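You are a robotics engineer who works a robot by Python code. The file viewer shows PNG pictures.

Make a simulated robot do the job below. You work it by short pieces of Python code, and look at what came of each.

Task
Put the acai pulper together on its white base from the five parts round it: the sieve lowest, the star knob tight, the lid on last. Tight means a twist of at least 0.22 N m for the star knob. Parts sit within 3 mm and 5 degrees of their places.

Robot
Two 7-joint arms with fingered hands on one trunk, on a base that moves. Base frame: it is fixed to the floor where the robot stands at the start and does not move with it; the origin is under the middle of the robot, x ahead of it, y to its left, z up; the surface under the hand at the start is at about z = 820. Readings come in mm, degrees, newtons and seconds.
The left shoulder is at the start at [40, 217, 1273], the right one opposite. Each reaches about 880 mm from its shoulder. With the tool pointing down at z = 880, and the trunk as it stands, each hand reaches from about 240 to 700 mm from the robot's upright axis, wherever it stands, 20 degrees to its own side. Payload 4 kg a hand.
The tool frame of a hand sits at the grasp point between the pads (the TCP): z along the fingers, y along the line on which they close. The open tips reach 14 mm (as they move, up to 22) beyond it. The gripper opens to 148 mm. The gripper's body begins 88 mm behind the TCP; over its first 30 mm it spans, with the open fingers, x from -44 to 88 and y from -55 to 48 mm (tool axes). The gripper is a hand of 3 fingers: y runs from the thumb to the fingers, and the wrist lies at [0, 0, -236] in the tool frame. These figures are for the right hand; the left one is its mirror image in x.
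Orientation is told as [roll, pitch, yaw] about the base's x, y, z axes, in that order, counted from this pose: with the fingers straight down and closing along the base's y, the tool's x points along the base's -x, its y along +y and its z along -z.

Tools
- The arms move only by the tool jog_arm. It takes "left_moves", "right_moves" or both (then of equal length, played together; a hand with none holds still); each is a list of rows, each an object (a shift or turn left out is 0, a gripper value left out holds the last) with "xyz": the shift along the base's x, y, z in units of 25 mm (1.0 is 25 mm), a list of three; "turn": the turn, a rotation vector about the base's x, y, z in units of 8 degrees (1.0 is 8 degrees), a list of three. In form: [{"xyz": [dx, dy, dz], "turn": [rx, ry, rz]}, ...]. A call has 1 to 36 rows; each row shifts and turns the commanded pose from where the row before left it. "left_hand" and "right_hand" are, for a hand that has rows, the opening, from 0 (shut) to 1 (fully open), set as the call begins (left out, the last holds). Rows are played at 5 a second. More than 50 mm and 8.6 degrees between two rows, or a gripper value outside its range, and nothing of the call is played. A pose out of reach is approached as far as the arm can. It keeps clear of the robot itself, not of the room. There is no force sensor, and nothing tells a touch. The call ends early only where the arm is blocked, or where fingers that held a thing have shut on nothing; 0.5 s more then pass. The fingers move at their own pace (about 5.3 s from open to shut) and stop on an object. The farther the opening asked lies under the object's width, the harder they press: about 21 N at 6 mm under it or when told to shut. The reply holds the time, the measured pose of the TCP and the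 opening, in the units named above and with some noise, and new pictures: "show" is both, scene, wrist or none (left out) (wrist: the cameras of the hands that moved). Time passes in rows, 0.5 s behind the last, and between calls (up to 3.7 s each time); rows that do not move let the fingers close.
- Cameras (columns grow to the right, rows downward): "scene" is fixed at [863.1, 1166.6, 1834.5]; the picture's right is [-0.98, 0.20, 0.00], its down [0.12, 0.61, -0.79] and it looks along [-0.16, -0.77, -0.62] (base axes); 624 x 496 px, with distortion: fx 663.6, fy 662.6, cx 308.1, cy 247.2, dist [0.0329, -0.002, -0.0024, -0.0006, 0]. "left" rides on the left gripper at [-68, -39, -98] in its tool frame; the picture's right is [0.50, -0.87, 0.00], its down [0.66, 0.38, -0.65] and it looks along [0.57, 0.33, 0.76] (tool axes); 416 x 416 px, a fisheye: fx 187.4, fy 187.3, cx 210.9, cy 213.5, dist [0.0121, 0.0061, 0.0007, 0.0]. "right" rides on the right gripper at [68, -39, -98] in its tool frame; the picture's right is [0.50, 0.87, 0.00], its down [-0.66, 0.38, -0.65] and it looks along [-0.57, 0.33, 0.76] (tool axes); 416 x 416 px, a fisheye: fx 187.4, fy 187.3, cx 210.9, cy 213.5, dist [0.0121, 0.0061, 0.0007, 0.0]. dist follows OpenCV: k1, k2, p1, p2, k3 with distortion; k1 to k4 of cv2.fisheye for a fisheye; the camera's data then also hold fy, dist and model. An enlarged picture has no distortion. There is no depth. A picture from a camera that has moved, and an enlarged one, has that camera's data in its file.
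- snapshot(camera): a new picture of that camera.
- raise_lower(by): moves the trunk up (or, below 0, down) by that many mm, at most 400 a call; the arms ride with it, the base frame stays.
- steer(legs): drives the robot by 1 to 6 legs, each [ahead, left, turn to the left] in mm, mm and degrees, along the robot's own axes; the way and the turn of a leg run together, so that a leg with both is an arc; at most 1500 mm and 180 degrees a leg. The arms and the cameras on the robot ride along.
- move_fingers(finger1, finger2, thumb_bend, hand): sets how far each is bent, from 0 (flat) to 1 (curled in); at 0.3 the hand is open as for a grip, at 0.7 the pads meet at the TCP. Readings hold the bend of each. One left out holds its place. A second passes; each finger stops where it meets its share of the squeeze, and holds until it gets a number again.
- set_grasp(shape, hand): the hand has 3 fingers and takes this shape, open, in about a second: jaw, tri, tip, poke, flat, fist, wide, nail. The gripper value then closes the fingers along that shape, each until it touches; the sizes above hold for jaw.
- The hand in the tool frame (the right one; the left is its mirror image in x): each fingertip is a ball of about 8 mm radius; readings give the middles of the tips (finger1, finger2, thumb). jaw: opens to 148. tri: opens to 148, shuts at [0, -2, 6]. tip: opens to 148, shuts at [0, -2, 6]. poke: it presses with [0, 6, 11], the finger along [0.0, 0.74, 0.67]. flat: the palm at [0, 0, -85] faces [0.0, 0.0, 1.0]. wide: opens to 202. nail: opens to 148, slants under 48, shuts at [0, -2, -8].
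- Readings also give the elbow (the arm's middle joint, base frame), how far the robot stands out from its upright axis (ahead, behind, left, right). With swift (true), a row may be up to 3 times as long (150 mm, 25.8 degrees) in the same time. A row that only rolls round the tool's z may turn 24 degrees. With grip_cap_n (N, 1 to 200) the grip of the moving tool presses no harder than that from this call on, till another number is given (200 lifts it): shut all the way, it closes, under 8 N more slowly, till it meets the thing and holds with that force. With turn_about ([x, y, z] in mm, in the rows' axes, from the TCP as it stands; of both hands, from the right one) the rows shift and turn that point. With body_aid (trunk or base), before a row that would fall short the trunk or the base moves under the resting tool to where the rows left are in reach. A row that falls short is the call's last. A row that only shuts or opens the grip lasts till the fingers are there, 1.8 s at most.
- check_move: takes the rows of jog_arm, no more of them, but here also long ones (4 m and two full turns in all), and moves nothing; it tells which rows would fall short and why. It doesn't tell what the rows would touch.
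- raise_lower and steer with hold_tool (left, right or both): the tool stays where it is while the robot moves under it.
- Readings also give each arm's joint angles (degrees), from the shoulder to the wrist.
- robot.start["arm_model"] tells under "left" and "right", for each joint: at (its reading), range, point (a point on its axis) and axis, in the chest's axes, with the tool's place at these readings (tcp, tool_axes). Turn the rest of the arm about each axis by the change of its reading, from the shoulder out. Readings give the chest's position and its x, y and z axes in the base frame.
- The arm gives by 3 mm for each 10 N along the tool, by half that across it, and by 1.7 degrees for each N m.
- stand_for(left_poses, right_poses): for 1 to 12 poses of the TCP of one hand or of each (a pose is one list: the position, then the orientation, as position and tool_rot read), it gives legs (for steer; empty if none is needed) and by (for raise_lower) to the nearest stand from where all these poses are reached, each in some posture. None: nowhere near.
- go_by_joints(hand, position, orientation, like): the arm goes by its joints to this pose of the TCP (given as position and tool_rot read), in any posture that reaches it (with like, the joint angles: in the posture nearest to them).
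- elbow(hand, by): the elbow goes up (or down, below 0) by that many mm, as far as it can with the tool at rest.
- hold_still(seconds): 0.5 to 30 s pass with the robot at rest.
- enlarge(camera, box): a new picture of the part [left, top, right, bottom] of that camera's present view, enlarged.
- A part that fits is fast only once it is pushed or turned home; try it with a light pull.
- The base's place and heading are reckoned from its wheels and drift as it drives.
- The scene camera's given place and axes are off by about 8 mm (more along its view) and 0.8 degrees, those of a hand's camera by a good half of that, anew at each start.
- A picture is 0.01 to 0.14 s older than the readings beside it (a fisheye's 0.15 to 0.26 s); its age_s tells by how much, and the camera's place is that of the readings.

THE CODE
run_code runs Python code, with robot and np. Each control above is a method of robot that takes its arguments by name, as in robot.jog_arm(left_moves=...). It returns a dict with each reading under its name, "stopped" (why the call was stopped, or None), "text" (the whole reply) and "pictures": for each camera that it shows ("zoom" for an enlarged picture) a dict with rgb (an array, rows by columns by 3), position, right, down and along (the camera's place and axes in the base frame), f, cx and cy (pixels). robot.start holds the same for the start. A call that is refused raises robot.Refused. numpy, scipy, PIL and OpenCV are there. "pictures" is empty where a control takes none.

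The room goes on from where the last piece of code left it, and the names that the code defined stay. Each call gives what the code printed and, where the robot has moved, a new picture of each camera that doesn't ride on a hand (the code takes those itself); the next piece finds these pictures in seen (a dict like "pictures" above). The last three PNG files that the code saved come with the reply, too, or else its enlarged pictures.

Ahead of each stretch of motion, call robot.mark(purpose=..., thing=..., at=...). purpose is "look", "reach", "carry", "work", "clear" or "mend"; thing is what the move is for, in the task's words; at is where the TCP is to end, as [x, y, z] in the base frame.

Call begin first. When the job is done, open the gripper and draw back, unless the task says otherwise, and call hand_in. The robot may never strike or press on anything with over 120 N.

Request:
begin()

```text
The code runs in /workdir/runs/start0.
time: 0.0
left_position: [375.9, 251.2, 1182.7]
left_tool_rot: [-0.1, 0.1, 0.0]
left_opening: 147.9
left_shape: jaw
left_bend: [0.3, 0.3, 0.3]
left_fingertips: [[-70.9, 40.7, 5.7], [71.4, 40.5, 5.5], [1.0, -82.1, 6.4]]
left_joint angles: [102.7, 54.1, -75.2, 123.8, -119.5, 134.7, -66.5]
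left_elbow: [270.1, 496.2, 1333.7]
right_position: [436.5, -114.4, 1263.4]
right_tool_rot: [-0.1, 0.2, 0.0]
right_opening: 147.9
right_shape: jaw
right_bend: [0.3, 0.3, 0.3]
right_fingertips: [[71.3, 40.8, 6.6], [-70.5, 41.1, 5.7], [0.8, -82.0, 5.9]]
right_joint angles: [117.3, 29.0, -85.4, 99.8, -109.1, 128.6, 118.8]
right_elbow: [336.3, -366.5, 1430.0]
trunk travel left (down, up): [-442.0, 63.0]
robot x, y, heading: [-2.1, -1.8, -0.2]
stands out: [520.0, 276.0, 566.0, 431.0]
chest position: [5.2, 1.1, 1272.7]
chest axes: [[1.0, 0.0, -0.0042], [0.0, 1.0, -0.0007], [0.0042, 0.0007, 1.0]]
at 0 s; pictures: scene
```

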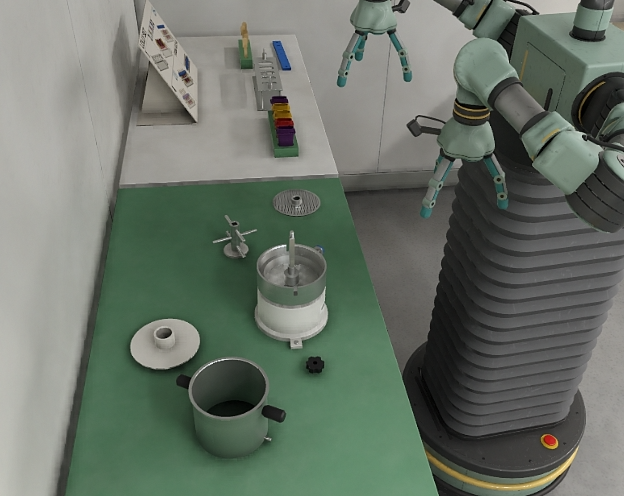

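```python
from PIL import Image
import cv2, json
print({k:(v if k not in('pictures','text') else None) for k,v in robot.start.items()})
p=robot.start['pictures']['scene']
print({k:v for k,v in p.items() if k!='rgb'})
def save(r,name,cam=None):
    p=r['pictures']
    if cam is None: cam=list(p.keys())[0]
    Image.fromarray(p[cam]['rgb']).save(name)
    return p[cam]
z1=save(robot.enlarge(camera='scene',box=[232,222,362,352]),'z1.png')
z2=save(robot.enlarge(camera='scene',box=[165,340,295,470]),'z2.png')
z3=save(robot.enlarge(camera='scene',box=[205,170,330,275]),'z3.png')
print({k:v for k,v in z1.items() if k!='rgb'}, z1['rgb'].shape)
```

```text
{'stopped': None, 'text': None, 'time': 0.0, 'left_position': [375.9, 251.2, 1182.7], 'left_tool_rot': [-0.1, 0.1, 0.0], 'left_opening': 147.9, 'left_shape': 'jaw', 'left_bend': [0.3, 0.3, 0.3], 'left_fingertips': [[-70.9, 40.7, 5.7], [71.4, 40.5, 5.5], [1.0, -82.1, 6.4]], 'left_joint angles': [102.7, 54.1, -75.2, 123.8, -119.5, 134.7, -66.5], 'left_elbow': [270.1, 496.2, 1333.7], 'right_position': [436.5, -114.4, 1263.4], 'right_tool_rot': [-0.1, 0.2, 0.0], 'right_opening': 147.9, 'right_shape': 'jaw', 'right_bend': [0.3, 0.3, 0.3], 'right_fingertips': [[71.3, 40.8, 6.6], [-70.5, 41.1, 5.7], [0.8, -82.0, 5.9]], 'right_joint angles': [117.3, 29.0, -85.4, 99.8, -109.1, 128.6, 118.8], 'right_elbow': [336.3, -366.5, 1430.0], 'trunk travel left (down, up)': [-442.0, 63.0], 'robot x, y, heading': [-2.1, -1.8, -0.2], 'stands out': [520.0, 276.0, 566.0, 431.0], 'chest position': [5.2, 1.1, 1272.7], 'chest axes': [[1.0, 0.0, -0.0042], [0.0, 1.0, -0.0007], [0.0042, 0.0007, 1.0]], 'pictures': None, 'arm_model': {'left': {'at': [102.66, 54.12, -75.24, 123.82, -119.54, 134.66, -66.52], 'range': [[-66.0, 170.0], [-23.0, 147.0], [-147.0, 147.0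], [2.0, 144.0], [-164.0, 164.0], [-164.0, 164.0], [-172.0, 172.0]], 'point': [[34.6, 145.5, 1.1], [34.6, 215.7, 1.1], [97.2, 304.5, 15.5], [264.5, 494.5, 61.8], [314.6, 423.3, 96.9], [365.4, 249.2, 149.5], [365.8, 249.2, 94.5]], 'axis': [[0.0, -1.0, -0.0007], [-0.2233, -0.0007, 0.9747], [-0.5713, -0.8101, -0.1315], [0.4172, -0.1488, -0.8965], [-0.2692, 0.922, -0.2783], [0.3412, 0.794, 0.5032], [-0.0074, -0.0007, 1.0]], 'slides': [False, False, False, False, False, False, False], 'tcp': [367.1, 249.3, -86.2], 'tool_axes': [[-1.0, -0.0002, -0.0074], [-0.0002, 1.0, 0.0007], [0.0074, 0.0007, -1.0]]}, 'right': {'at': [117.25, 28.99, -85.45, 99.84, -109.14, 128.6, 118.76], 'range': [[-66.0, 170.0], [-23.0, 147.0], [-147.0, 147.0], [2.0, 144.0], [-164.0, 164.0], [-164.0, 164.0], [-172.0, 172.0]], 'point': [[34.6, -147.3, 0.9], [34.6, -217.4, 0.8], [119.6, -270.6, 45.0], [329.8, -368.3, 157.0], [377.3, -294.5, 190.1], [425.2, -116.6, 231.8], [425.6, -116.5, 176.8]], 'axis': [[0.0, -1.0, -0.0007], [0.4617, 0.0006, -0.887], [0.7759, -0.4849, 0.4035], [-0.4943, -0.07, 0.8664], [0.2534, 0.9418, 0.2207], [-0.4131, 0.7598, -0.5019], [0.0068, 0.0014, -1.0]], 'slides': [False, False, False, False, False, False, False], 'tcp': [426.8, -116.2, -3.9], 'tool_axes': [[-1.0, 0.0001, -0.0068], [0.0, 1.0, 0.0014], [0.0068, 0.0014, -1.0]]}}}
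{'position': array([ 863.1, 1166.6, 1834.5]), 'right': array([-0.9795,  0.2013,  0.    ]), 'down': array([ 0.1244,  0.6054, -0.7862]), 'along': array([-0.1582, -0.7701, -0.618 ]), 'f': 663.6, 'cx': 308.1, 'cy': 247.2, 'fy': 662.6, 'dist': array([ 0.0329, -0.002 , -0.0024, -0.0006,  0.    ]), 'model': 'radial', 'age_s': 0.089}
{'position': array([ 863.1, 1166.6, 1834.5]), 'right': array([-0.9795,  0.2013,  0.    ]), 'down': array([ 0.1244,  0.6054, -0.7862]), 'along': array([-0.1582, -0.7701, -0.618 ]), 'f': 2531.7, 'cx': 354.2, 'cy': 96.0, 'age_s': 0.089} (497, 624, 3)
at 0 s; pictures: z1.png, z2.png, z3.png
```

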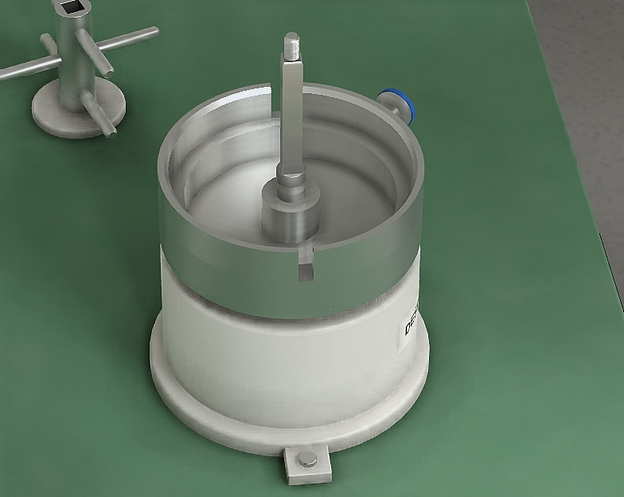

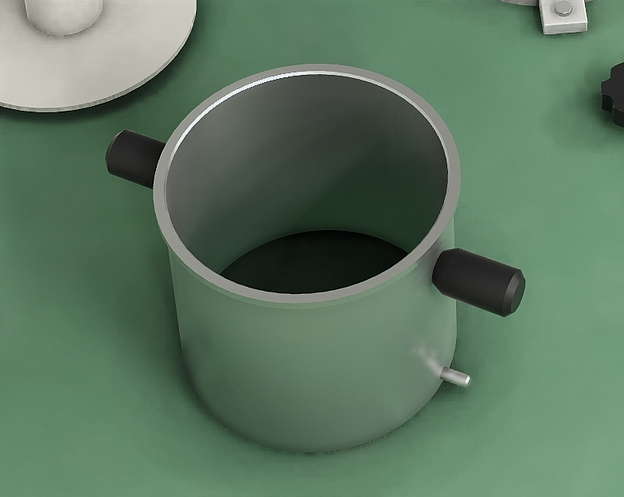

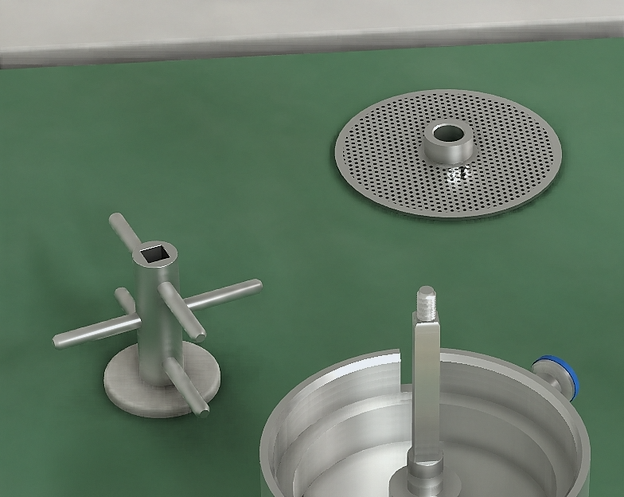

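```python
z4=save(robot.enlarge(camera='scene',box=[115,305,215,385]),'z4.png')
z5=save(robot.enlarge(camera='scene',box=[290,345,340,385]),'z5.png')
L=robot.snapshot(camera='left')['pictures']['left']; R=robot.snapshot(camera='right')['pictures']['right']
Image.fromarray(np.hstack([L['rgb'],R['rgb']])).resize((1664,832),Image.LANCZOS).save('lr.png')
print({k:v for k,v in L.items() if k!='rgb'});print({k:v for k,v in R.items() if k!='rgb'})
```

```text
{'position': array([ 446.3,  212.8, 1280.4]), 'right': array([-5.009e-01, -8.655e-01,  1.000e-04]), 'down': array([-0.6542,  0.3787,  0.6548]), 'along': array([-0.5667,  0.3279, -0.7559]), 'f': 187.4, 'cx': 210.9, 'cy': 213.5, 'fy': 187.3, 'dist': array([0.0121, 0.0061, 0.0007, 0.    ]), 'model': 'fisheye', 'age_s': 0.177}
{'position': array([ 368.8, -154.3, 1361.9]), 'right': array([-0.5007,  0.8657,  0.0014]), 'down': array([0.6561, 0.3784, 0.6529]), 'along': array([ 0.5647,  0.3279, -0.7574]), 'f': 187.4, 'cx': 210.9, 'cy': 213.5, 'fy': 187.3, 'dist': array([0.0121, 0.0061, 0.0007, 0.    ]), 'model': 'fisheye', 'age_s': 0.245}
at 0 s; pictures: z4.png, z5.png, lr.png
```

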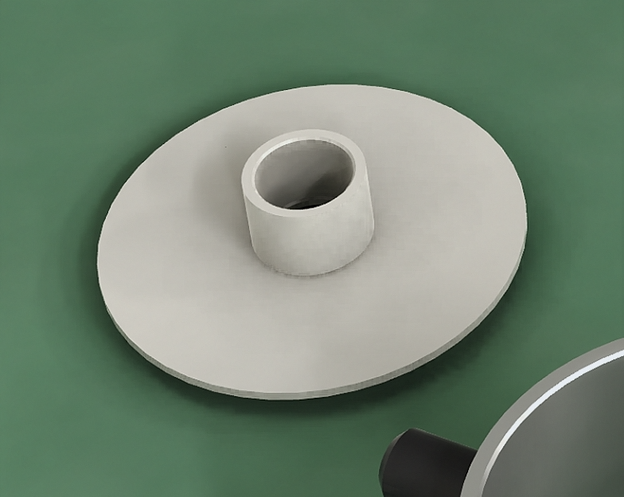

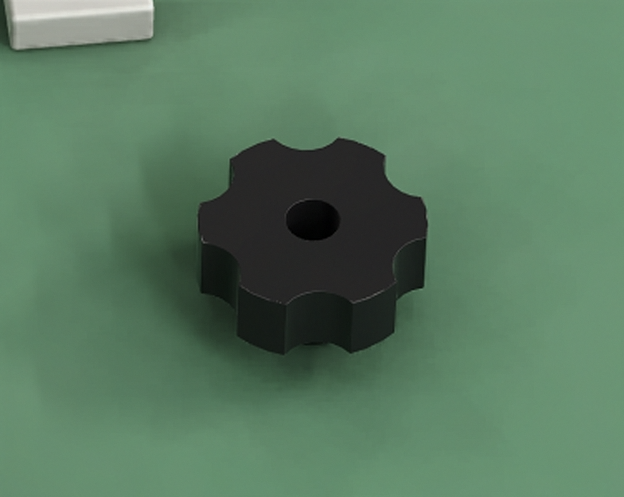

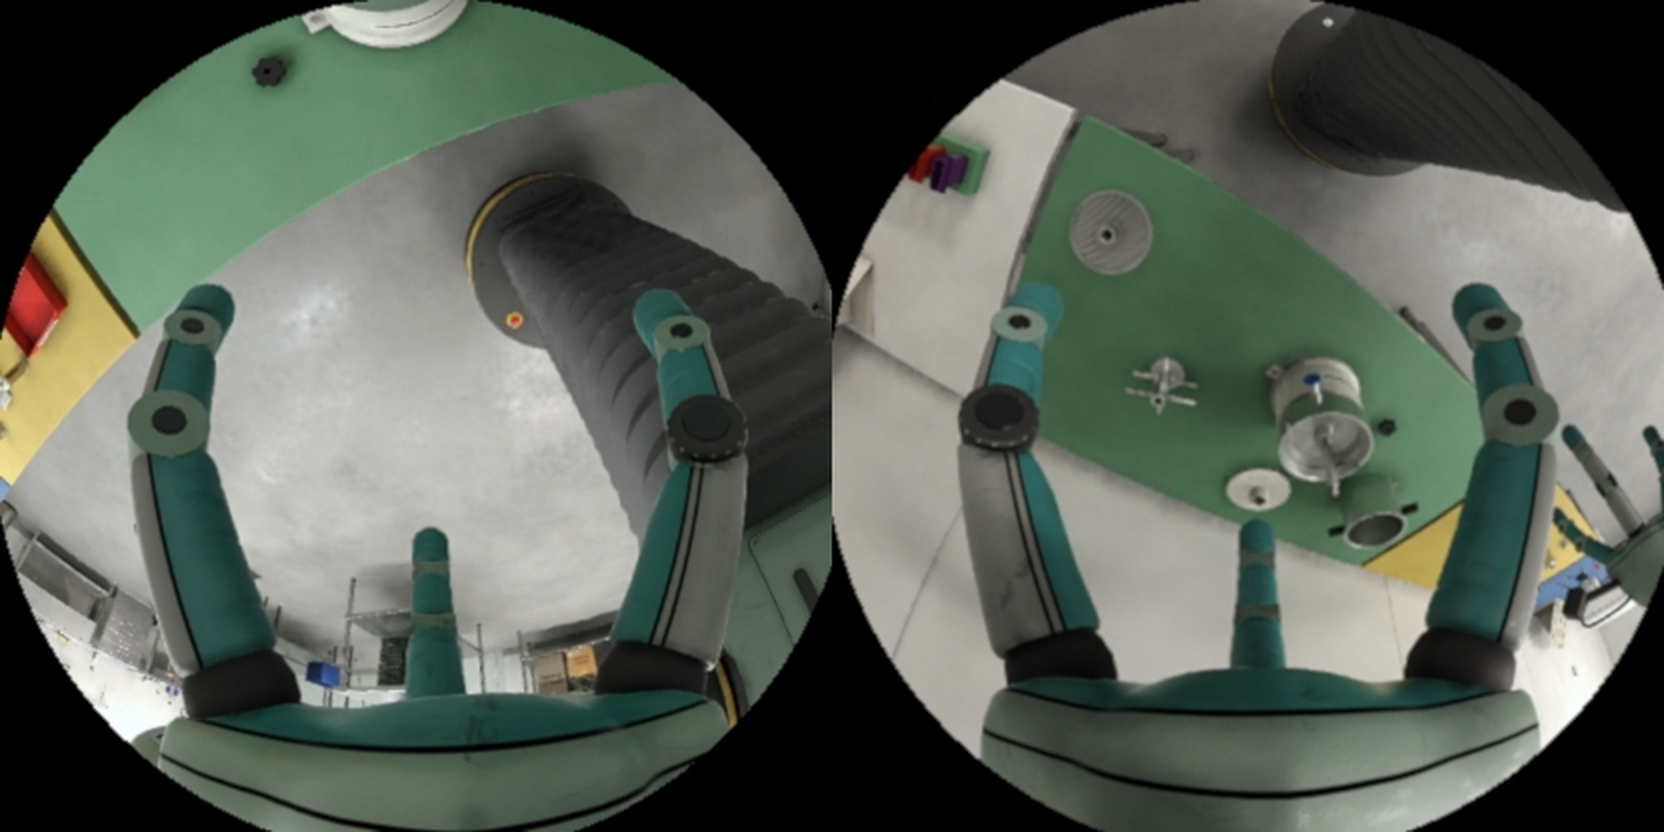

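```python
def ray(p,u,v):
    fx=p['f']; fy=p.get('fy',fx)
    K=np.array([[fx,0,p['cx']],[0,fy,p['cy']],[0,0,1.]])
    pt=np.array([[[u,v]]],float)
    m=p.get('model')
    if m=='fisheye': x,y=cv2.fisheye.undistortPoints(pt,K,np.array(p['dist'],float))[0,0]
    elif m=='radial': x,y=cv2.undistortPoints(pt,K,np.array(p['dist'],float))[0,0]
    else: x,y=(u-p['cx'])/fx,(v-p['cy'])/fy
    d=x*np.array(p['right'])+y*np.array(p['down'])+np.array(p['along'])
    return np.array(p['position'],float), d/np.linalg.norm(d)
def hit(p,u,v,z):
    o,d=ray(p,u,v); return o+d*(z-o[2])/d[2]
def proj(p,P):
    P=np.atleast_2d(np.array(P,float))-np.array(p['position'])
    c=np.stack([P@p['right'],P@p['down'],P@p['along']],1)
    fx=p['f']; fy=p.get('fy',fx)
    K=np.array([[fx,0,p['cx']],[0,fy,p['cy']],[0,0,1.]])
    m=p.get('model')
    if m=='fisheye': return cv2.fisheye.projectPoints(c[None],np.zeros(3),np.zeros(3),K,np.array(p['dist'],float))[0][0]
    if m=='radial': return cv2.projectPoints(c,np.zeros(3),np.zeros(3),K,np.array(p['dist'],float))[0][:,0]
    return np.stack([c[:,0]/c[:,2]*fx+p['cx'],c[:,1]/c[:,2]*fy+p['cy']],1)
def tri(obs):
    A=np.zeros((3,3));b=np.zeros(3);rs=[]
    for p,u,v in obs:
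        o,d=ray(p,u,v);M=np.eye(3)-np.outer(d,d);A+=M;b+=M@o;rs.append((o,M))
    X=np.linalg.solve(A,b)
    return X,[float(np.linalg.norm(M@(X-o))) for o,M in rs]
def info(p): return {k:(np.round(v,4).tolist() if isinstance(v,np.ndarray) else v) for k,v in p.items() if k!='rgb'}
np.set_printoptions(precision=2,suppress=True)
r1=save(robot.enlarge(camera='right',box=[205,170,290,255]),'r1.png')
r2=save(robot.enlarge(camera='right',box=[110,85,170,145]),'r2.png')
r3=save(robot.enlarge(camera='right',box=[135,163,195,223]),'r3.png')
for r in (r1,r2,r3): print(info(r), r['rgb'].shape)
```

```text
{'position': [368.8, -154.3, 1361.9], 'right': [-0.5007, 0.8657, 0.0014], 'down': [0.6561, 0.3784, 0.6529], 'along': [0.5647, 0.3279, -0.7574], 'f': 848.0, 'cx': 28.0, 'cy': 213.0, 'age_s': 0.245} (416, 416, 3)
{'position': [368.8, -154.3, 1361.9], 'right': [-0.5007, 0.8657, 0.0014], 'down': [0.6561, 0.3784, 0.6529], 'along': [0.5647, 0.3279, -0.7574], 'f': 788.8, 'cx': 582.9, 'cy': 722.4, 'age_s': 0.245} (416, 416, 3)
{'position': [368.8, -154.3, 1361.9], 'right': [-0.5007, 0.8657, 0.0014], 'down': [0.6561, 0.3784, 0.6529], 'along': [0.5647, 0.3279, -0.7574], 'f': 1175.7, 'cx': 515.9, 'cy': 348.1, 'age_s': 0.245} (416, 416, 3)
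at 0 s; pictures: r1.png, r2.png, r3.png
```

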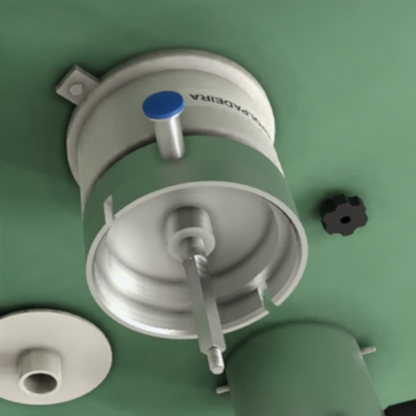

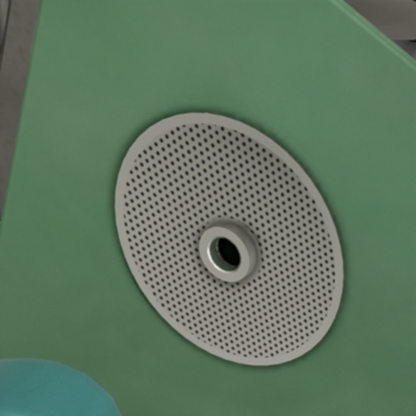

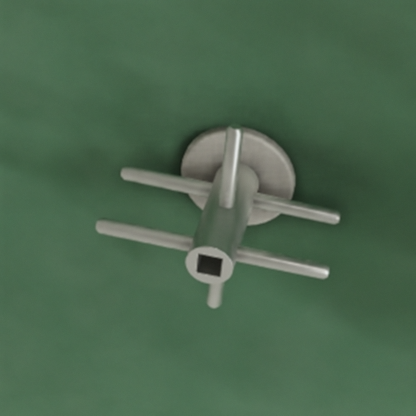

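```python
print('shaft top',tri([(z1,292,37),(r1,218,368)]))
print('sieve hub',tri([(z3,448,133),(r2,224,254)]))
print('beater top',tri([(z3,155,254),(r3,209,265)]))
print('knob',tri([(z5,313,219),(r1,345,220)]))
print('lid top',tri([(z4,305,170),(r1,39,383)]))
print('blue',tri([(z1,398,105),(r1,163,104)]))
print('knob L',tri([(z5,313,219),(L,267/2,71/2)]))
z6=save(robot.enlarge(camera='scene',box=[252,222,332,306]),'z6.png')
r4=save(robot.enlarge(camera='right',box=[240,225,300,285]),'r4.png')
l1=save(robot.enlarge(camera='left',box=[115,15,155,55]),'l1.png')
```

```text
shaft top (array([ 671.35,  139.24, 1043.82]), [14.7284355821671, 14.728435582167284])
sieve hub (array([ 577.62, -301.86,  817.55]), [18.18971965247204, 18.189719652472146])
beater top (array([ 766.83, -116.26,  890.96]), [15.442681091196977, 15.442681091196839])
knob (array([653.69, 299.33, 836.36]), [17.225823511700696, 17.225823511700554])
lid top (array([946.45, 179.67, 855.54]), [15.454042555320017, 15.454042555319843])
blue (array([593.48,  57.77, 924.99]), [16.544712593061128, 16.544712593061384])
knob L (array([653.57, 291.43, 823.73]), [16.529904816371115, 16.529904816371214])
at 0 s; pictures: z6.png, r4.png, l1.png
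```

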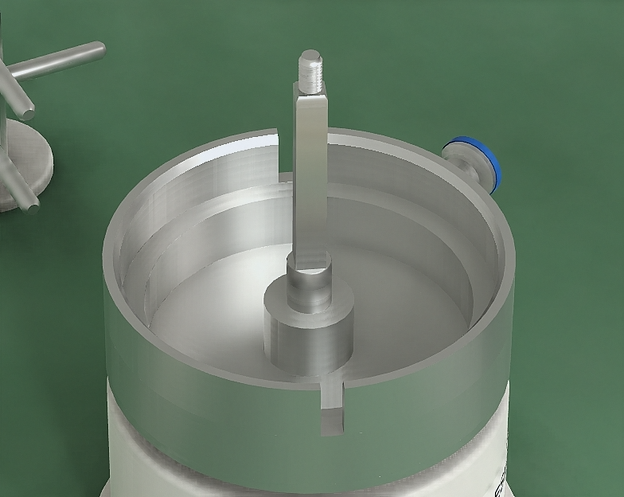

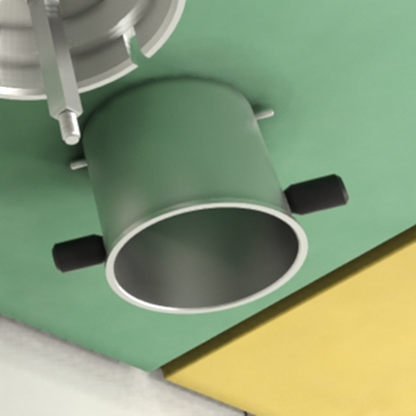

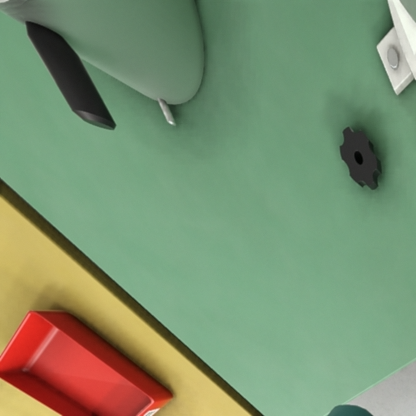

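```python
from scipy.spatial.transform import Rotation as Rot
from PIL import ImageDraw
R0=np.diag([-1.,1,-1])
def toolR(rpy): return Rot.from_euler('xyz',rpy,degrees=True).as_matrix()@R0
def tips(rd,h):
    return np.array(rd[h+'_position'])+np.array(rd[h+'_fingertips'])@toolR(rd[h+'_tool_rot']).T
def over(p,P,name,scale=1,col=(255,0,0),r=2,lines=None):
    im=Image.fromarray(p['rgb']);
    if scale!=1: im=im.resize((int(im.width*scale),int(im.height*scale)),Image.BICUBIC)
    d=ImageDraw.Draw(im)
    if P is not None and len(P):
        for u,v in (proj(p,P)+0.5)*scale-0.5: d.ellipse([u-r,v-r,u+r,v+r],outline=col)
    if name: im.save(name)
    return im
s=robot.snapshot(camera='scene'); print(s.keys()); print(s['text'])
sl=robot.enlarge(camera='scene',box=[405,130,525,226])['pictures']['zoom']
sr=robot.enlarge(camera='scene',box=[320,5,430,93])['pictures']['zoom']
over(sl,tips(robot.start,'left'),'a.png',2); over(sr,tips(robot.start,'right'),'b.png',2)
print(proj(L,tips(robot.start,'left')),proj(R,tips(robot.start,'right')))
```

```text
dict_keys(['stopped', 'text', 'taken', 'pictures'])
taken
[[104.2  154.21]
 [213.61 268.  ]
 [323.09 155.74]] [[320.81 151.53]
 [211.68 266.21]
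 [101.98 151.18]]
at 0 s; pictures: a.png, b.png
```

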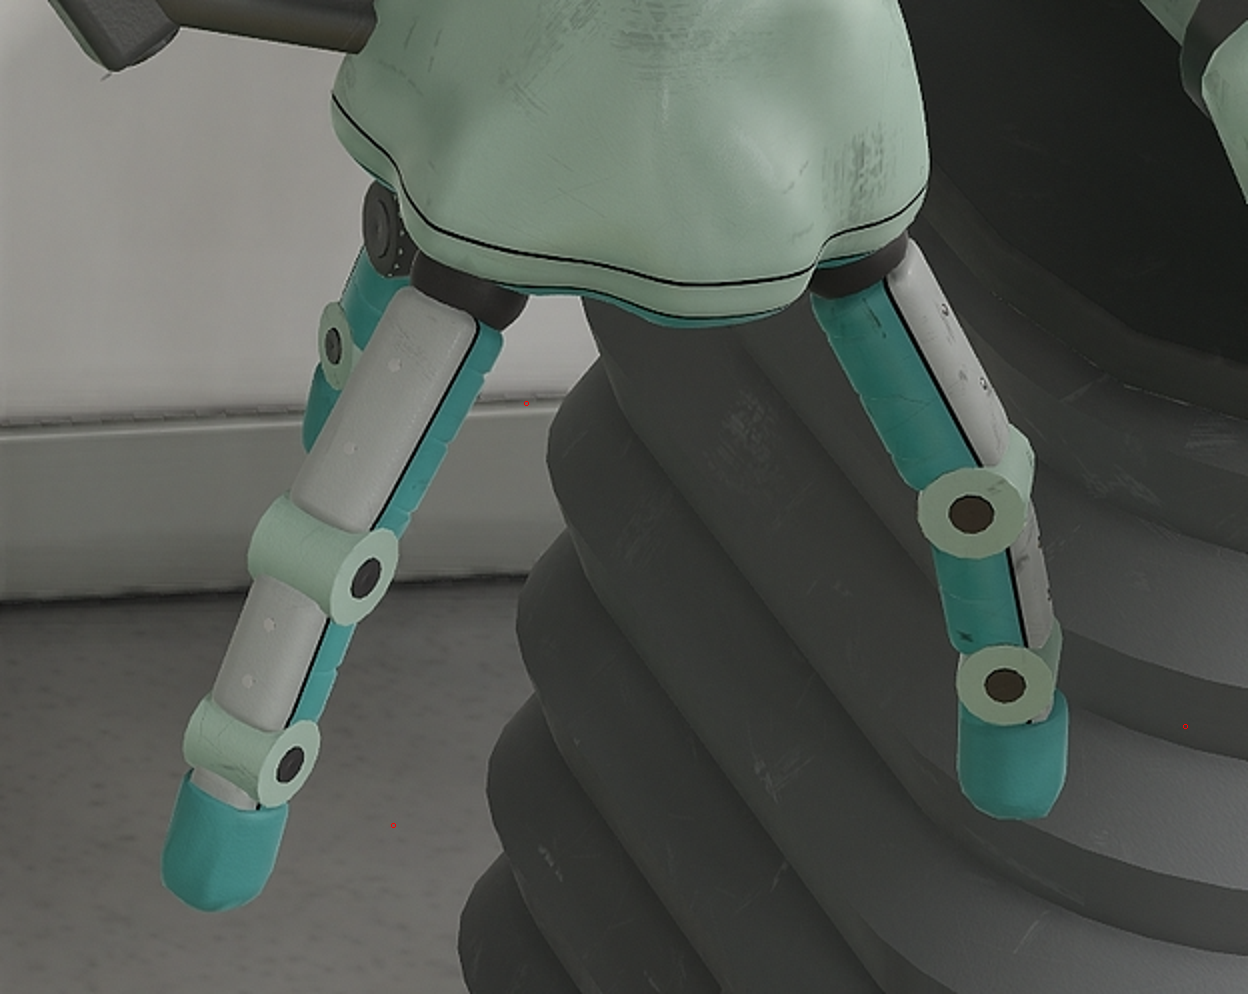

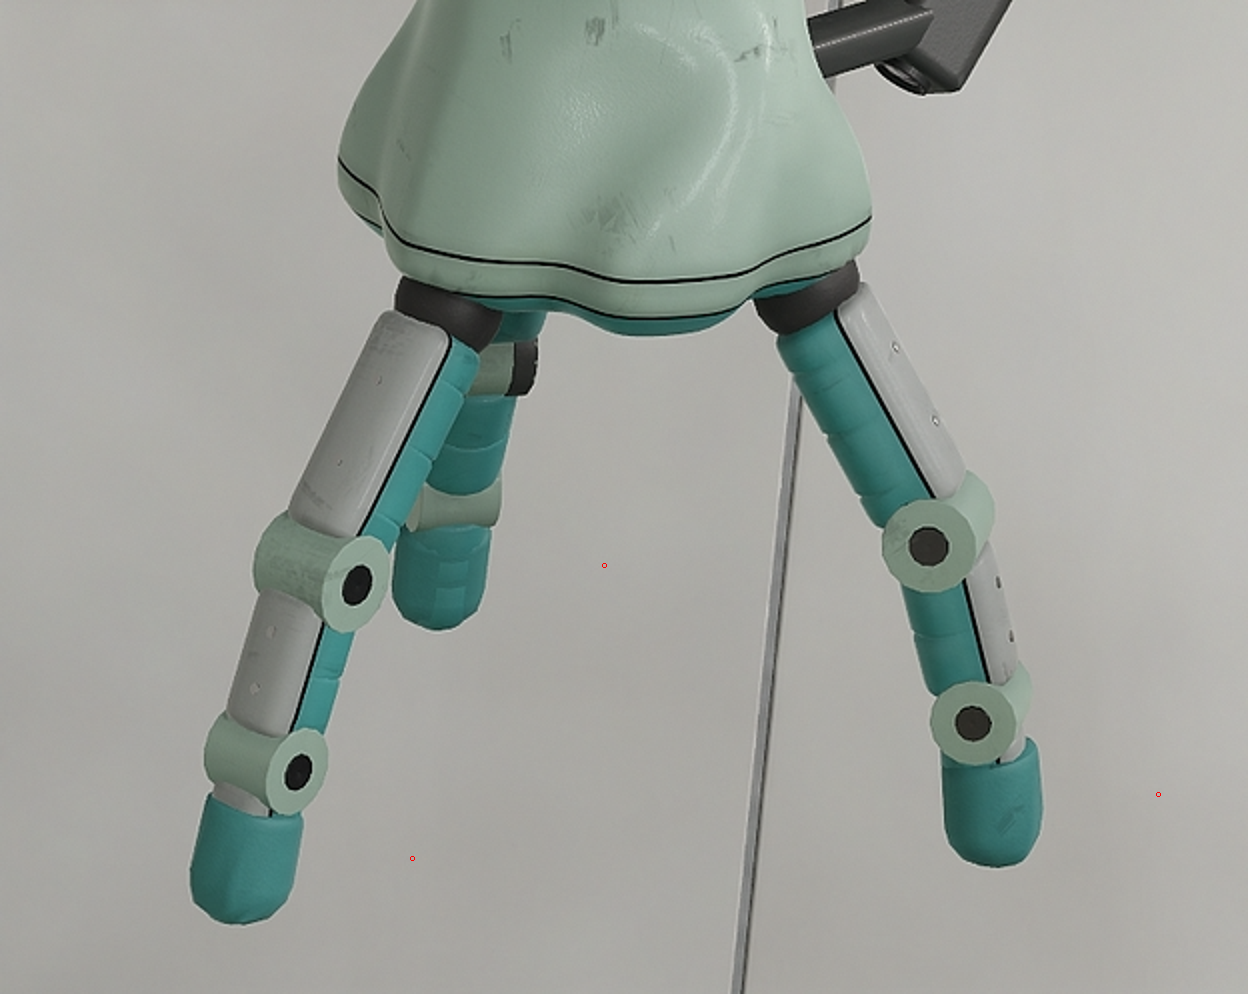

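```python
def Z(cam,box): return robot.enlarge(camera=cam,box=[int(round(b)) for b in box])['pictures']['zoom']
ft={}
for h,C in (('left',L),('right',R)):
    ims=[]
    for i,(u,v) in enumerate(proj(C,tips(robot.start,h))):
        p=Z(h,[u-35,v-30,u+35,v+40]); ft[h,i]=p
        ims.append(np.array(over(p,tips(robot.start,h),None)))
        print(h,i,info(p)['f'],proj(p,tips(robot.start,h)[i]))
    Image.fromarray(np.hstack(ims)).save(h+'.png')
```

```text
left 0 664.6 [[245.17 216.18]]
left 1 974.5 [[204.11 163.34]]
left 2 641.9 [[170.81 214.44]]
right 0 643.2 [[169.33 214.47]]
right 1 983.8 [[205.78 165.22]]
right 2 647.3 [[245.3  217.26]]
at 0 s; pictures: left.png, right.png
```

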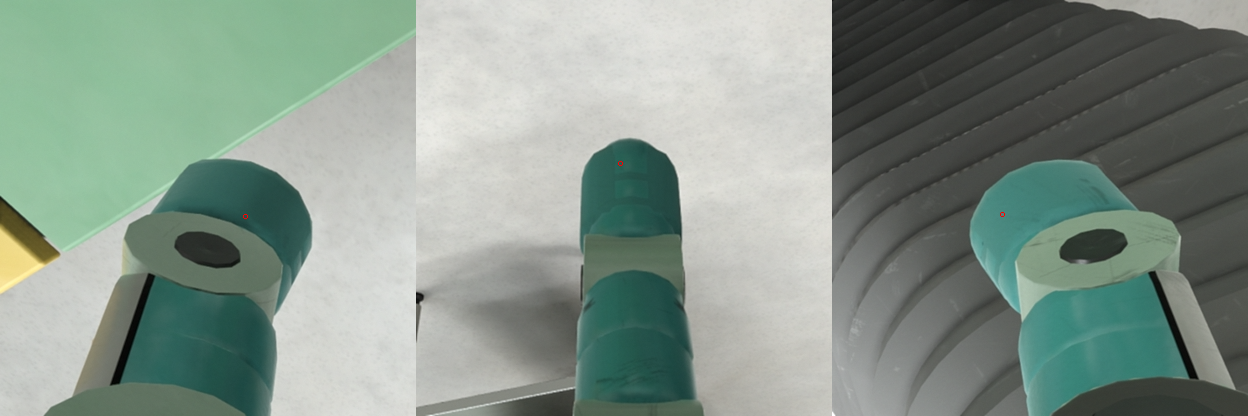

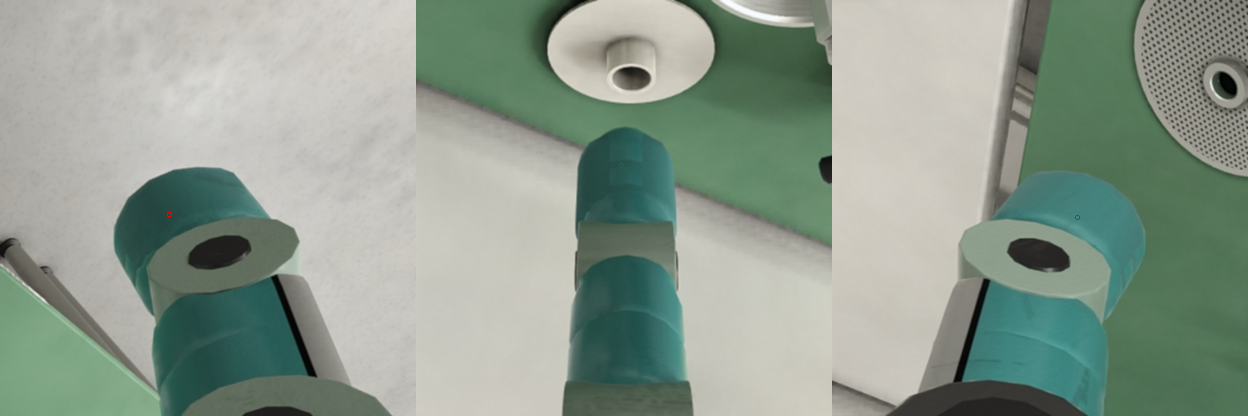

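```python
from scipy.optimize import least_squares
def tag(p,cam,view,st=0):
    p['cam']=cam;p['view']=view;p['st']=st;return p
S0=robot.start['pictures']['scene']
for p in (S0,z1,z2,z3,z4,z5,z6,sl,sr): tag(p,'scene','S')
for p in (R,r1,r2,r3,r4): tag(p,'right','R0')
for p in (L,l1): tag(p,'left','L0')
CAL={'scene':np.zeros(6),'left':np.zeros(6),'right':np.zeros(6)}
def cor(p,cal=None):
    c=(cal or CAL)[p['cam']]
    M=np.stack([p['right'],p['down'],p['along']],1)
    U,_,Vt=np.linalg.svd(M);M=U@Vt
    q=dict(p);q['position']=p['position']+M@c[:3]
    M2=M@Rot.from_rotvec(np.radians(c[3:])).as_matrix()
    q['right'],q['down'],q['along']=M2.T
    return q
OBS={'shaft':[(z1,292,37),(r1,218,368),(r4,71,138)],
'sieve':[(z3,448,133),(r2,224,254)],
'beater':[(z3,155,254),(r3,209,265)],
'knob':[(z5,313,219),(r1,345,220),(l1,359,158)],
'lid':[(z4,305,170),(r1,39,383)],
'pin':[(z2,468,381),(r4,273,114),(l1,172,123)],
'handle':[(z2,518,294),(r4,342,189),(l1,97,120)],
'bolt':[(z1,308,458),(l1,391,57)],
}
tl=tips(robot.start,'left');tr=tips(robot.start,'right')
KN=[(sl,218/2,868/2,tl[0]),(sl,1012/2,774/2,tl[1]),(sr,994/2,826/2,tr[0]),(sr,241/2,884/2,tr[1]),(sr,438/2,592/2,tr[2])]
def ang(p,u,v,X):
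    o,d=ray(p,u,v);e=X-o;n=np.linalg.norm(e);return np.cross(d,e/n),n
names=list(OBS)
def res(x):
    cal={'scene':x[:6],'left':x[6:12],'right':x[12:18]}
    r=[x[:6]/[6,6,12,.8,.8,.8],x[6:12]/[2,2,3,.4,.4,.4],x[12:18]/[2,2,3,.4,.4,.4]]
    for i,n in enumerate(names):
        X=x[18+3*i:21+3*i]
        for p,u,v in OBS[n]:
            a,d=ang(cor(p,cal),u,v,X);r.append(a*d/1.0)
    for p,u,v,X in KN:
        a,d=ang(cor(p,cal),u,v,X);r.append(a*d/1.5)
    return np.concatenate(r)
x0=np.concatenate([np.zeros(18)]+[tri(OBS[n])[0] for n in names])
sol=least_squares(res,x0);x=sol.x
CAL={'scene':x[:6],'left':x[6:12],'right':x[12:18]};print(CAL,sol.cost)
for i,n in enumerate(names): print(n,x[18+3*i:21+3*i])
Sc=cor(S0)
for uv in [(340,178),(438,495),(118,188),(66,495)]: print(uv,hit(Sc,*uv,820))
```

```text
{'scene': array([ 3.12, -2.31,  7.68,  0.1 ,  1.33, -0.63]), 'left': array([-0.52, -0.08, -0.3 ,  0.17,  0.07, -0.29]), 'right': array([-0.35, -0.07, -0.9 ,  0.05, -0.07, -0.01])} 4.465674618129077
shaft [ 649.59  133.84 1049.62]
sieve [ 552.43 -288.69  838.63]
beater [ 738.31 -112.99  904.19]
knob [632.9  296.08 842.96]
lid [918.96 174.93 862.32]
pin [747.57 448.21 831.5 ]
handle [727.44 461.45 908.12]
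bolt [657.28 224.96 833.91]
(340, 178) [ 403.32 -394.6   820.  ]
(438, 495) [490.42 602.81 820.  ]
(118, 188) [1018.61 -451.1   820.  ]
(66, 495) [1095.16  478.78  820.  ]
at 0 s; pictures: none, as the robot has not moved
```

```python
def fitcirc(obs,x0,fix={}):
    # obs: list of (p,[(u,v)..]); horizontal circle cx,cy,z,r
    keys=[i for i in range(4) if i not in fix]
    rays=[ray(cor(p),u,v) for p,l in obs for u,v in l]
    def full(y):
        x=np.array(x0,float);x[keys]=y
        for k in fix:x[k]=fix[k]
        return x
    def f(y):
        x=full(y)
        return [np.linalg.norm((o+d*(x[2]-o[2])/d[2])[:2]-x[:2])-x[3] for o,d in rays]
    s=least_squares(f,np.array(x0,float)[keys]);return full(s.x),np.round(np.sqrt(np.mean(s.fun**2)),2)
def zon(p,u,v,xy):
    o,d=ray(cor(p),u,v);t=np.dot(np.array(xy)-o[:2],d[:2])/np.dot(d[:2],d[:2]);X=o+t*d
    return X[2],np.linalg.norm(X[:2]-xy)
print('bowl rim out',fitcirc([(z6,[(102,258),(515,252),(278,128),(329,128),(320,389),(343,388)]),(r1,[(85,265),(308,247),(200,181),(195,339)])],[650,134,960,78]))
print('bowl rim in',fitcirc([(z6,[(113,258),(504,252),(278,134),(329,134),(320,380),(343,379)]),(r1,[(92,265),(301,247),(200,187),(195,334)])],[650,134,960,74]))
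print('drum rim out',fitcirc([(z2,[(153,190),(461,176),(312,64),(302,302)]),(r4,[(105,268),(308,245),(205,203),(205,313)])],[820,410,940,70]))
print('drum rim in',fitcirc([(z2,[(165,190),(449,176),(312,72),(302,293)]),(r4,[(113,268),(300,246),(205,209),(205,307)])],[820,410,940,70]))
print('sieve',fitcirc([(z3,[(335,152),(562,154),(447,89),(452,216)]),(r2,[(116,200),(344,275),(196,112),(268,365)])],[552,-288,825,65]))
print('sieve hub',fitcirc([(z3,[(424,134),(473,134),(448,120),(448,147)]),(r2,[(199,246),(248,263),(217,226),(231,282)])],[552,-288,838,14]))
print('sieve hole',fitcirc([(z3,[(433,133),(464,133),(448,125),(448,142)]),(r2,[(208,249),(240,259),(220,237),(228,271)])],[552,-288,838,14]))
print('lid',fitcirc([(z4,[(97,262),(527,220),(345,84),(275,393)]),(ft['right',1]|{'cam':'right'},[(547-416,48),(715-416,48),(633-416,102)])],[919,175,838,70]))
print('lid tube',fitcirc([(z4,[(242,177),(367,163),(310,129),(299,217)]),(r1,[(19,383),(59,382),(39,370),(39,396)])],[919,175,862,20]))
print('beater top',fitcirc([(z3,[(132,255),(178,253),(155,241),(155,268)]),(r3,[(186,263),(233,266),(208,246),(211,284)])],[738,-113,904,12]))
print('beater disc',fitcirc([(z3,[(104,378),(220,372),(160,411),(190,344)]),(r3,[(181,168),(296,186),(228,129),(252,225)])],[738,-113,826,30]))
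print('knob',fitcirc([(z5,[(198,215),(427,220),(275,139),(338,138),(286,305),(353,303),(238,287),(395,283)])],[633,296,843,18],{2:843}))
xy=[649.6,133.8]
for n,uv in dict(top=(310,56),sqtop=(310,89),sqbot=(310,261),boss=(309,300),bossL=(264,300),roundL=(287,262),sqL=(297,100),sqR=(327,100),studL=(299,70),studR=(323,70)).items(): print(n,zon(z6,*uv,xy))
```

```text
bowl rim out (array([649.83, 133.98, 965.41,  71.61]), np.float64(0.39))
bowl rim in (array([649.61, 133.67, 965.5 ,  67.34]), np.float64(0.33))
drum rim out (array([811.37, 402.48, 937.04,  68.84]), np.float64(0.44))
drum rim in (array([811.25, 402.43, 936.62,  63.05]), np.float64(0.79))
sieve (array([ 551.99, -287.7 ,  827.07,   64.42]), np.float64(0.21))
sieve hub (array([ 552.47, -288.65,  838.41,   13.86]), np.float64(0.38))
sieve hole (array([ 552.35, -288.57,  838.39,    8.73]), np.float64(0.25))
lid (array([919.  , 175.53, 833.82,  69.69]), np.float64(0.42))
lid tube (array([919.35, 175.42, 861.95,  19.6 ]), np.float64(0.48))
beater top (array([ 738.34, -112.67,  904.16,   11.43]), np.float64(0.09))
beater disc (array([ 738.1 , -112.54,  827.23,   29.9 ]), np.float64(0.43))
knob (array([633.45, 296.18, 843.  ,  18.27]), np.float64(0.07))
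top (np.float64(1050.3058050672498), np.float64(0.4205494457009787))
sqtop (np.float64(1036.4974558572867), np.float64(0.3135150323127108))
sqbot (np.float64(961.5091789256309), np.float64(0.26775341362125327))
boss (np.float64(943.7621441668676), np.float64(0.05532516184642466))
bossL (np.float64(943.7765362200286), np.float64(15.687960974615077))
roundL (np.float64(961.0094267691022), np.float64(7.714288647831872))
sqL (np.float64(1031.8140711131462), np.float64(4.646541274733133))
sqR (np.float64(1031.9495609706719), np.float64(5.436519122832846))
studL (np.float64(1044.4334456894867), np.float64(4.050374133249442))
studR (np.float64(1044.537389420782), np.float64(3.9683951877334027))
at 0 s; pictures: none, as the robot has not moved
```

```python
r=robot.stand_for(left_poses=[[633,296,840,0,0,0],[811,402,925,0,0,0],[919,175,850,0,0,0],[650,134,1200,0,0,0],[650,134,1050,0,0,0]],right_poses=[[552,-288,838,0,0,0],[738,-113,895,0,0,0],[650,134,1160,0,0,0],[650,134,960,0,0,0]])
print(r['text'])
r=robot.stand_for(left_poses=[[919,175,850,0,0,0]]);print(r['text'])
r=robot.stand_for(right_poses=[[919,175,850,0,0,0]]);print(r['text'])
r=robot.stand_for(left_poses=[[633,296,840,0,0,0],[811,402,925,0,0,0],[650,134,1200,0,0,0],[650,134,1050,0,0,0]],right_poses=[[552,-288,838,0,0,0],[738,-113,895,0,0,0],[650,134,1160,0,0,0],[650,134,960,0,0,0]])
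print(r['text'])
a=Z('scene',[330,150,624,496]);Image.fromarray(a['rgb']).resize((1248,994)).save('a.png')
b=Z('right',[110,20,300,150]);Image.fromarray(b['rgb']).resize((832,832)).save('b.png')
```

```text
legs: [[300.0, 75.0, 0.0]]
by: -300.0
legs: [[225.0, 0.0, 0.0], [0.0, 0.0, -60.0]]
by: -300.0
legs: [[225.0, 225.0, 0.0], [0.0, 0.0, 60.0]]
by: -200.0
legs: [[225.0, 150.0, 0.0]]
by: 0.0
at 0 s; pictures: scene, a.png, b.png
```

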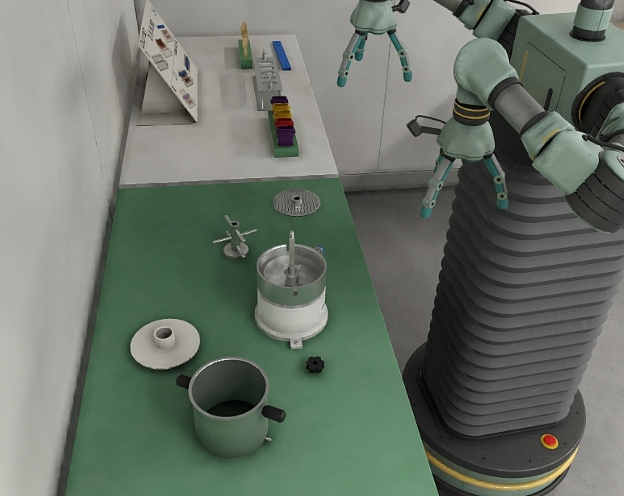

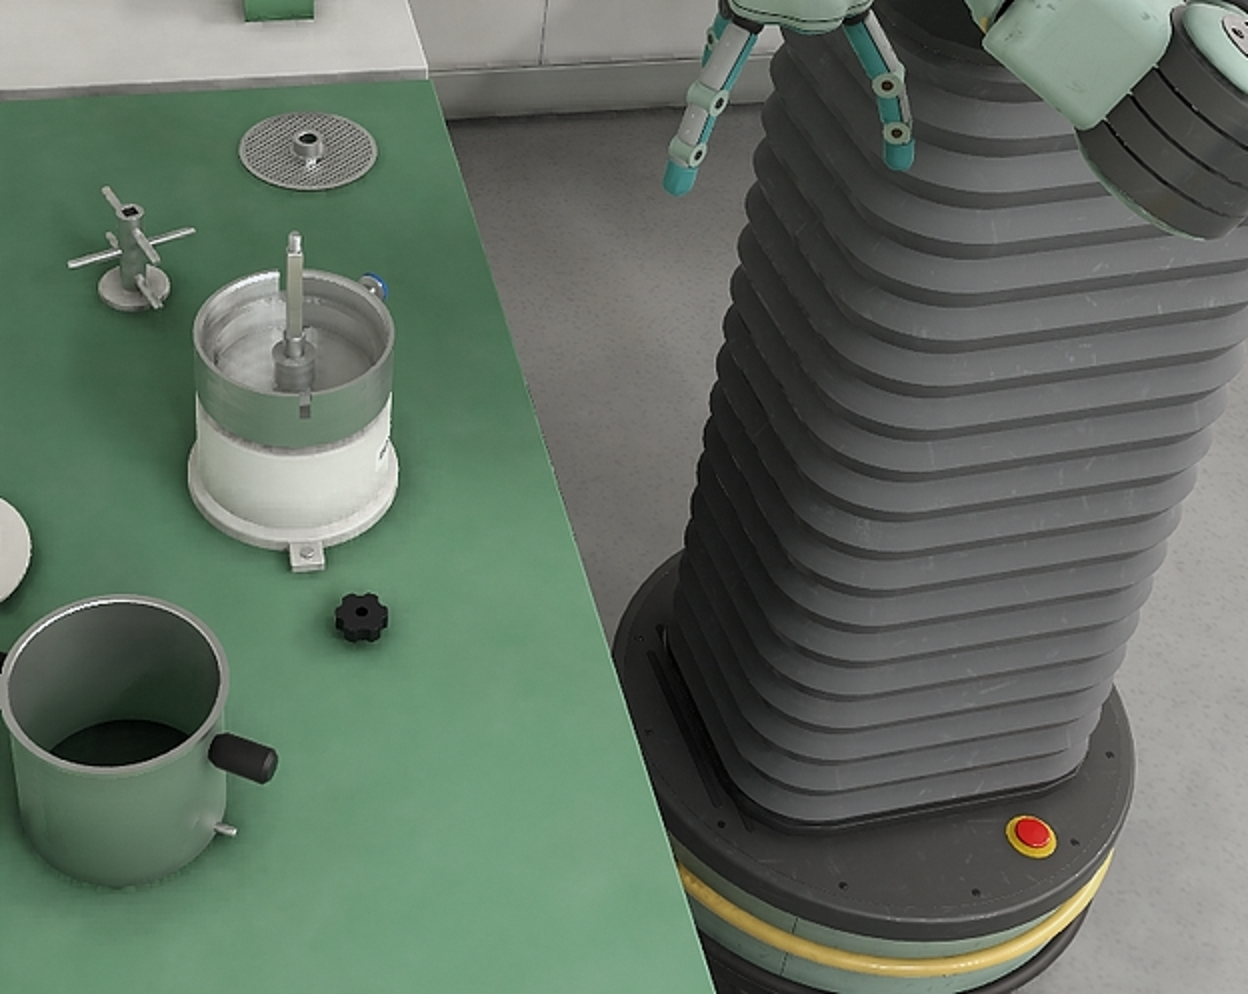

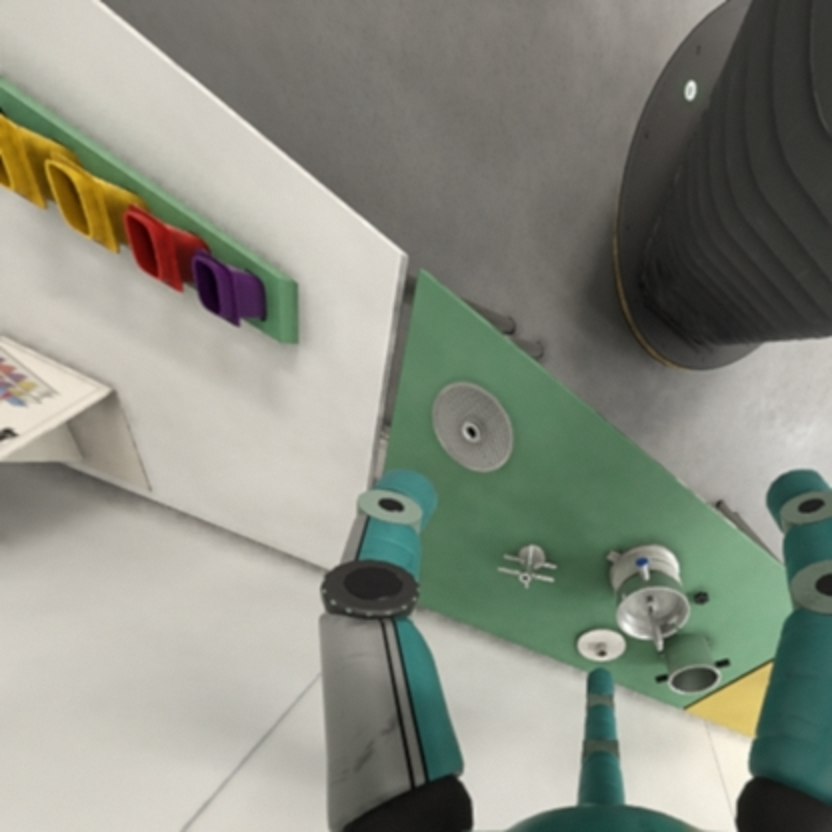

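```python
tag(a,'scene','S')
c,_=fitcirc([(a,[(612/2,650/2),(1135/2,760/2),(930/2,925/2),(680/2,550/2),(1113/2,685/2),(700/2,830/2)])],[0,0,280,265],{0:0,1:0});print(c,_)
for uv in [(665,640),(720,770),(760,812),(820,824),(950,805),(1050,788),(1085,765)]: print(hit(cor(a),uv[0]/2,uv[1]/2,c[2]))
for uv in [(770,70),(745,205),(722,325),(700,450),(685,530)]:
    o,d=ray(cor(a),uv[0]/2,uv[1]/2);print('sil',o+d*(-100-o[1])/d[1])
AM=robot.start['arm_model']
def fk(h,q):
    m=AM[h];Rm=np.eye(3);t=np.zeros(3);pts=[]
    for i in range(7):
        ax=np.array(m['axis'][i]);ax/=np.linalg.norm(ax);pt=np.array(m['point'][i])
        pts.append(Rm@pt+t)
        Ri=Rot.from_rotvec(ax*np.radians(q[i]-m['at'][i])).as_matrix()
        t=t+Rm@(pt-Ri@pt);Rm=Rm@Ri
    return Rm@np.array(m['tcp'])+t,Rm@np.array(m['tool_axes']).T,pts
for h in ('left','right'):
    P=np.array(AM[h]['point']);print(np.linalg.norm(P[3]-P[1]),np.linalg.norm(P[5]-P[3]))
def rows_to(dp,rv=(0,0,0),n=None):
    dp=np.array(dp,float);rv=np.array(rv,float)
    if n is None: n=int(max(1,np.ceil(np.linalg.norm(dp)/45),np.ceil(np.linalg.norm(rv)/8)))
    return [{'xyz':(dp/n/25).tolist(),'turn':(rv/n/8).tolist()} for _ in range(n)]
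print(robot.check_move(left_moves=rows_to([919-230-376,175-100-251,850-1183]))['text'])
print(robot.check_move(left_moves=rows_to([660-376,200-251,850-1183]))['text'])
```

```text
[  0.     0.   253.08 269.78] 2.8
[ 183.8  -115.3   253.08]
[188.08  59.72 253.08]
[167.5  115.86 253.08]
[114.26 140.99 253.08]
[-23.67 145.52 253.08]
[-133.39  146.39  253.08]
[-183.28  127.28  253.08]
sil [ 195.17 -100.    988.94]
sil [ 194.65 -100.    848.67]
sil [ 194.94 -100.    710.77]
sil [ 193.17 -100.    551.22]
sil [ 192.96 -100.    439.66]
366.42589973963356 279.3639024641516
366.4864117535601 279.3726722498105
left hand would fall short: row 10, 11 (row 10: the arm is stretched; short by 9.0 mm and 0.0 degrees; no clear posture reaches the last pose from here; it does with the base 100.0 mm ahead and 0.0 to the left; it does with the tool turned by [0.0, -30.0, 0.0] degrees about the base axes; with body_aid the robot looks for a place from which the rows are in reach)
left fingertips at the last pose, as now bent (base frame): [[760.0, 115.0, 844.0], [618.0, 115.0, 844.0], [689.0, -8.0, 844.0]]
every row is in reach
left fingertips at the last pose, as now bent (base frame): [[731.0, 240.0, 844.0], [589.0, 240.0, 844.0], [660.0, 117.0, 844.0]]
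at 0 s; pictures: scene
```

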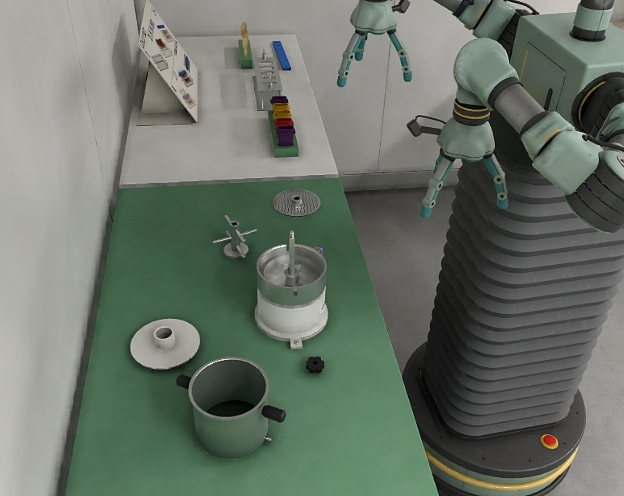

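```python
def Rz(a): return Rot.from_euler('z',a,degrees=True).as_matrix()
def chk(h,wps,st=(218,125,-20)):
    cur=np.array(robot.start[h+'_position']);yaw=0;rows=[]
    for P,y in wps:
        Q=Rz(-st[2])@(np.array(P,float)-[st[0],st[1],0]);y=y-st[2]
        rows+=rows_to(Q-cur,[0,0,y-yaw],2);cur=Q;yaw=y
    print(h,robot.check_move(**{h+'_moves':rows})['text'].split('\n')[0])
chk('right',[([552,-288,900],-30),([552,-288,840],-30),([560,-200,1090],-30),([650,134,1090],-30),([650,134,962],-30),([650,134,1090],-30),([738,-113,1000],-10),([738,-113,900],-10),([738,-113,1150],-10),([650,134,1150],-5),([650,134,1040],-5)])
chk('left',[([600,345,980],150),([633,296,842],150),([633,296,1090],150),([650,134,1090],150),([650,134,1060],150),([650,134,1060],0),([650,134,1060],-140)])
chk('left',[([811,402,1000],-30),([811,402,925],-30),([780,350,1190],0),([650,134,1190],85),([650,134,1050],85),([650,134,1150],85),([850,175,1000],30),([919,175,900],30),([919,175,852],30),([900,175,1000],30),([650,134,1130],30)])
print(robot.stand_for(left_poses=[[600,200,900,0,0,0]])['text'])
z7=tag(save(robot.enlarge(camera='scene',box=[210,208,262,262]),'z7.png'),'scene','S')
z8=tag(save(robot.enlarge(camera='scene',box=[268,183,326,223]),'z8.png'),'scene','S')
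z9=tag(save(robot.enlarge(camera='scene',box=[272,226,312,258]),'z9.png'),'scene','S')
```

```text
right right hand would fall short: row 9, 10, 11, 22 (row 9: the arm would meet the other arm; short by 21.0 mm and 0.0 degrees; the last pose is in reach with the trunk moved by -50.0 mm; with body_aid the robot looks for a place from which the rows are in reach)
left every row is in reach
left every row is in reach
legs: [[75.0, 0.0, 0.0]]
by: 0.0
at 0 s; pictures: scene, z7.png, z8.png, z9.png
```

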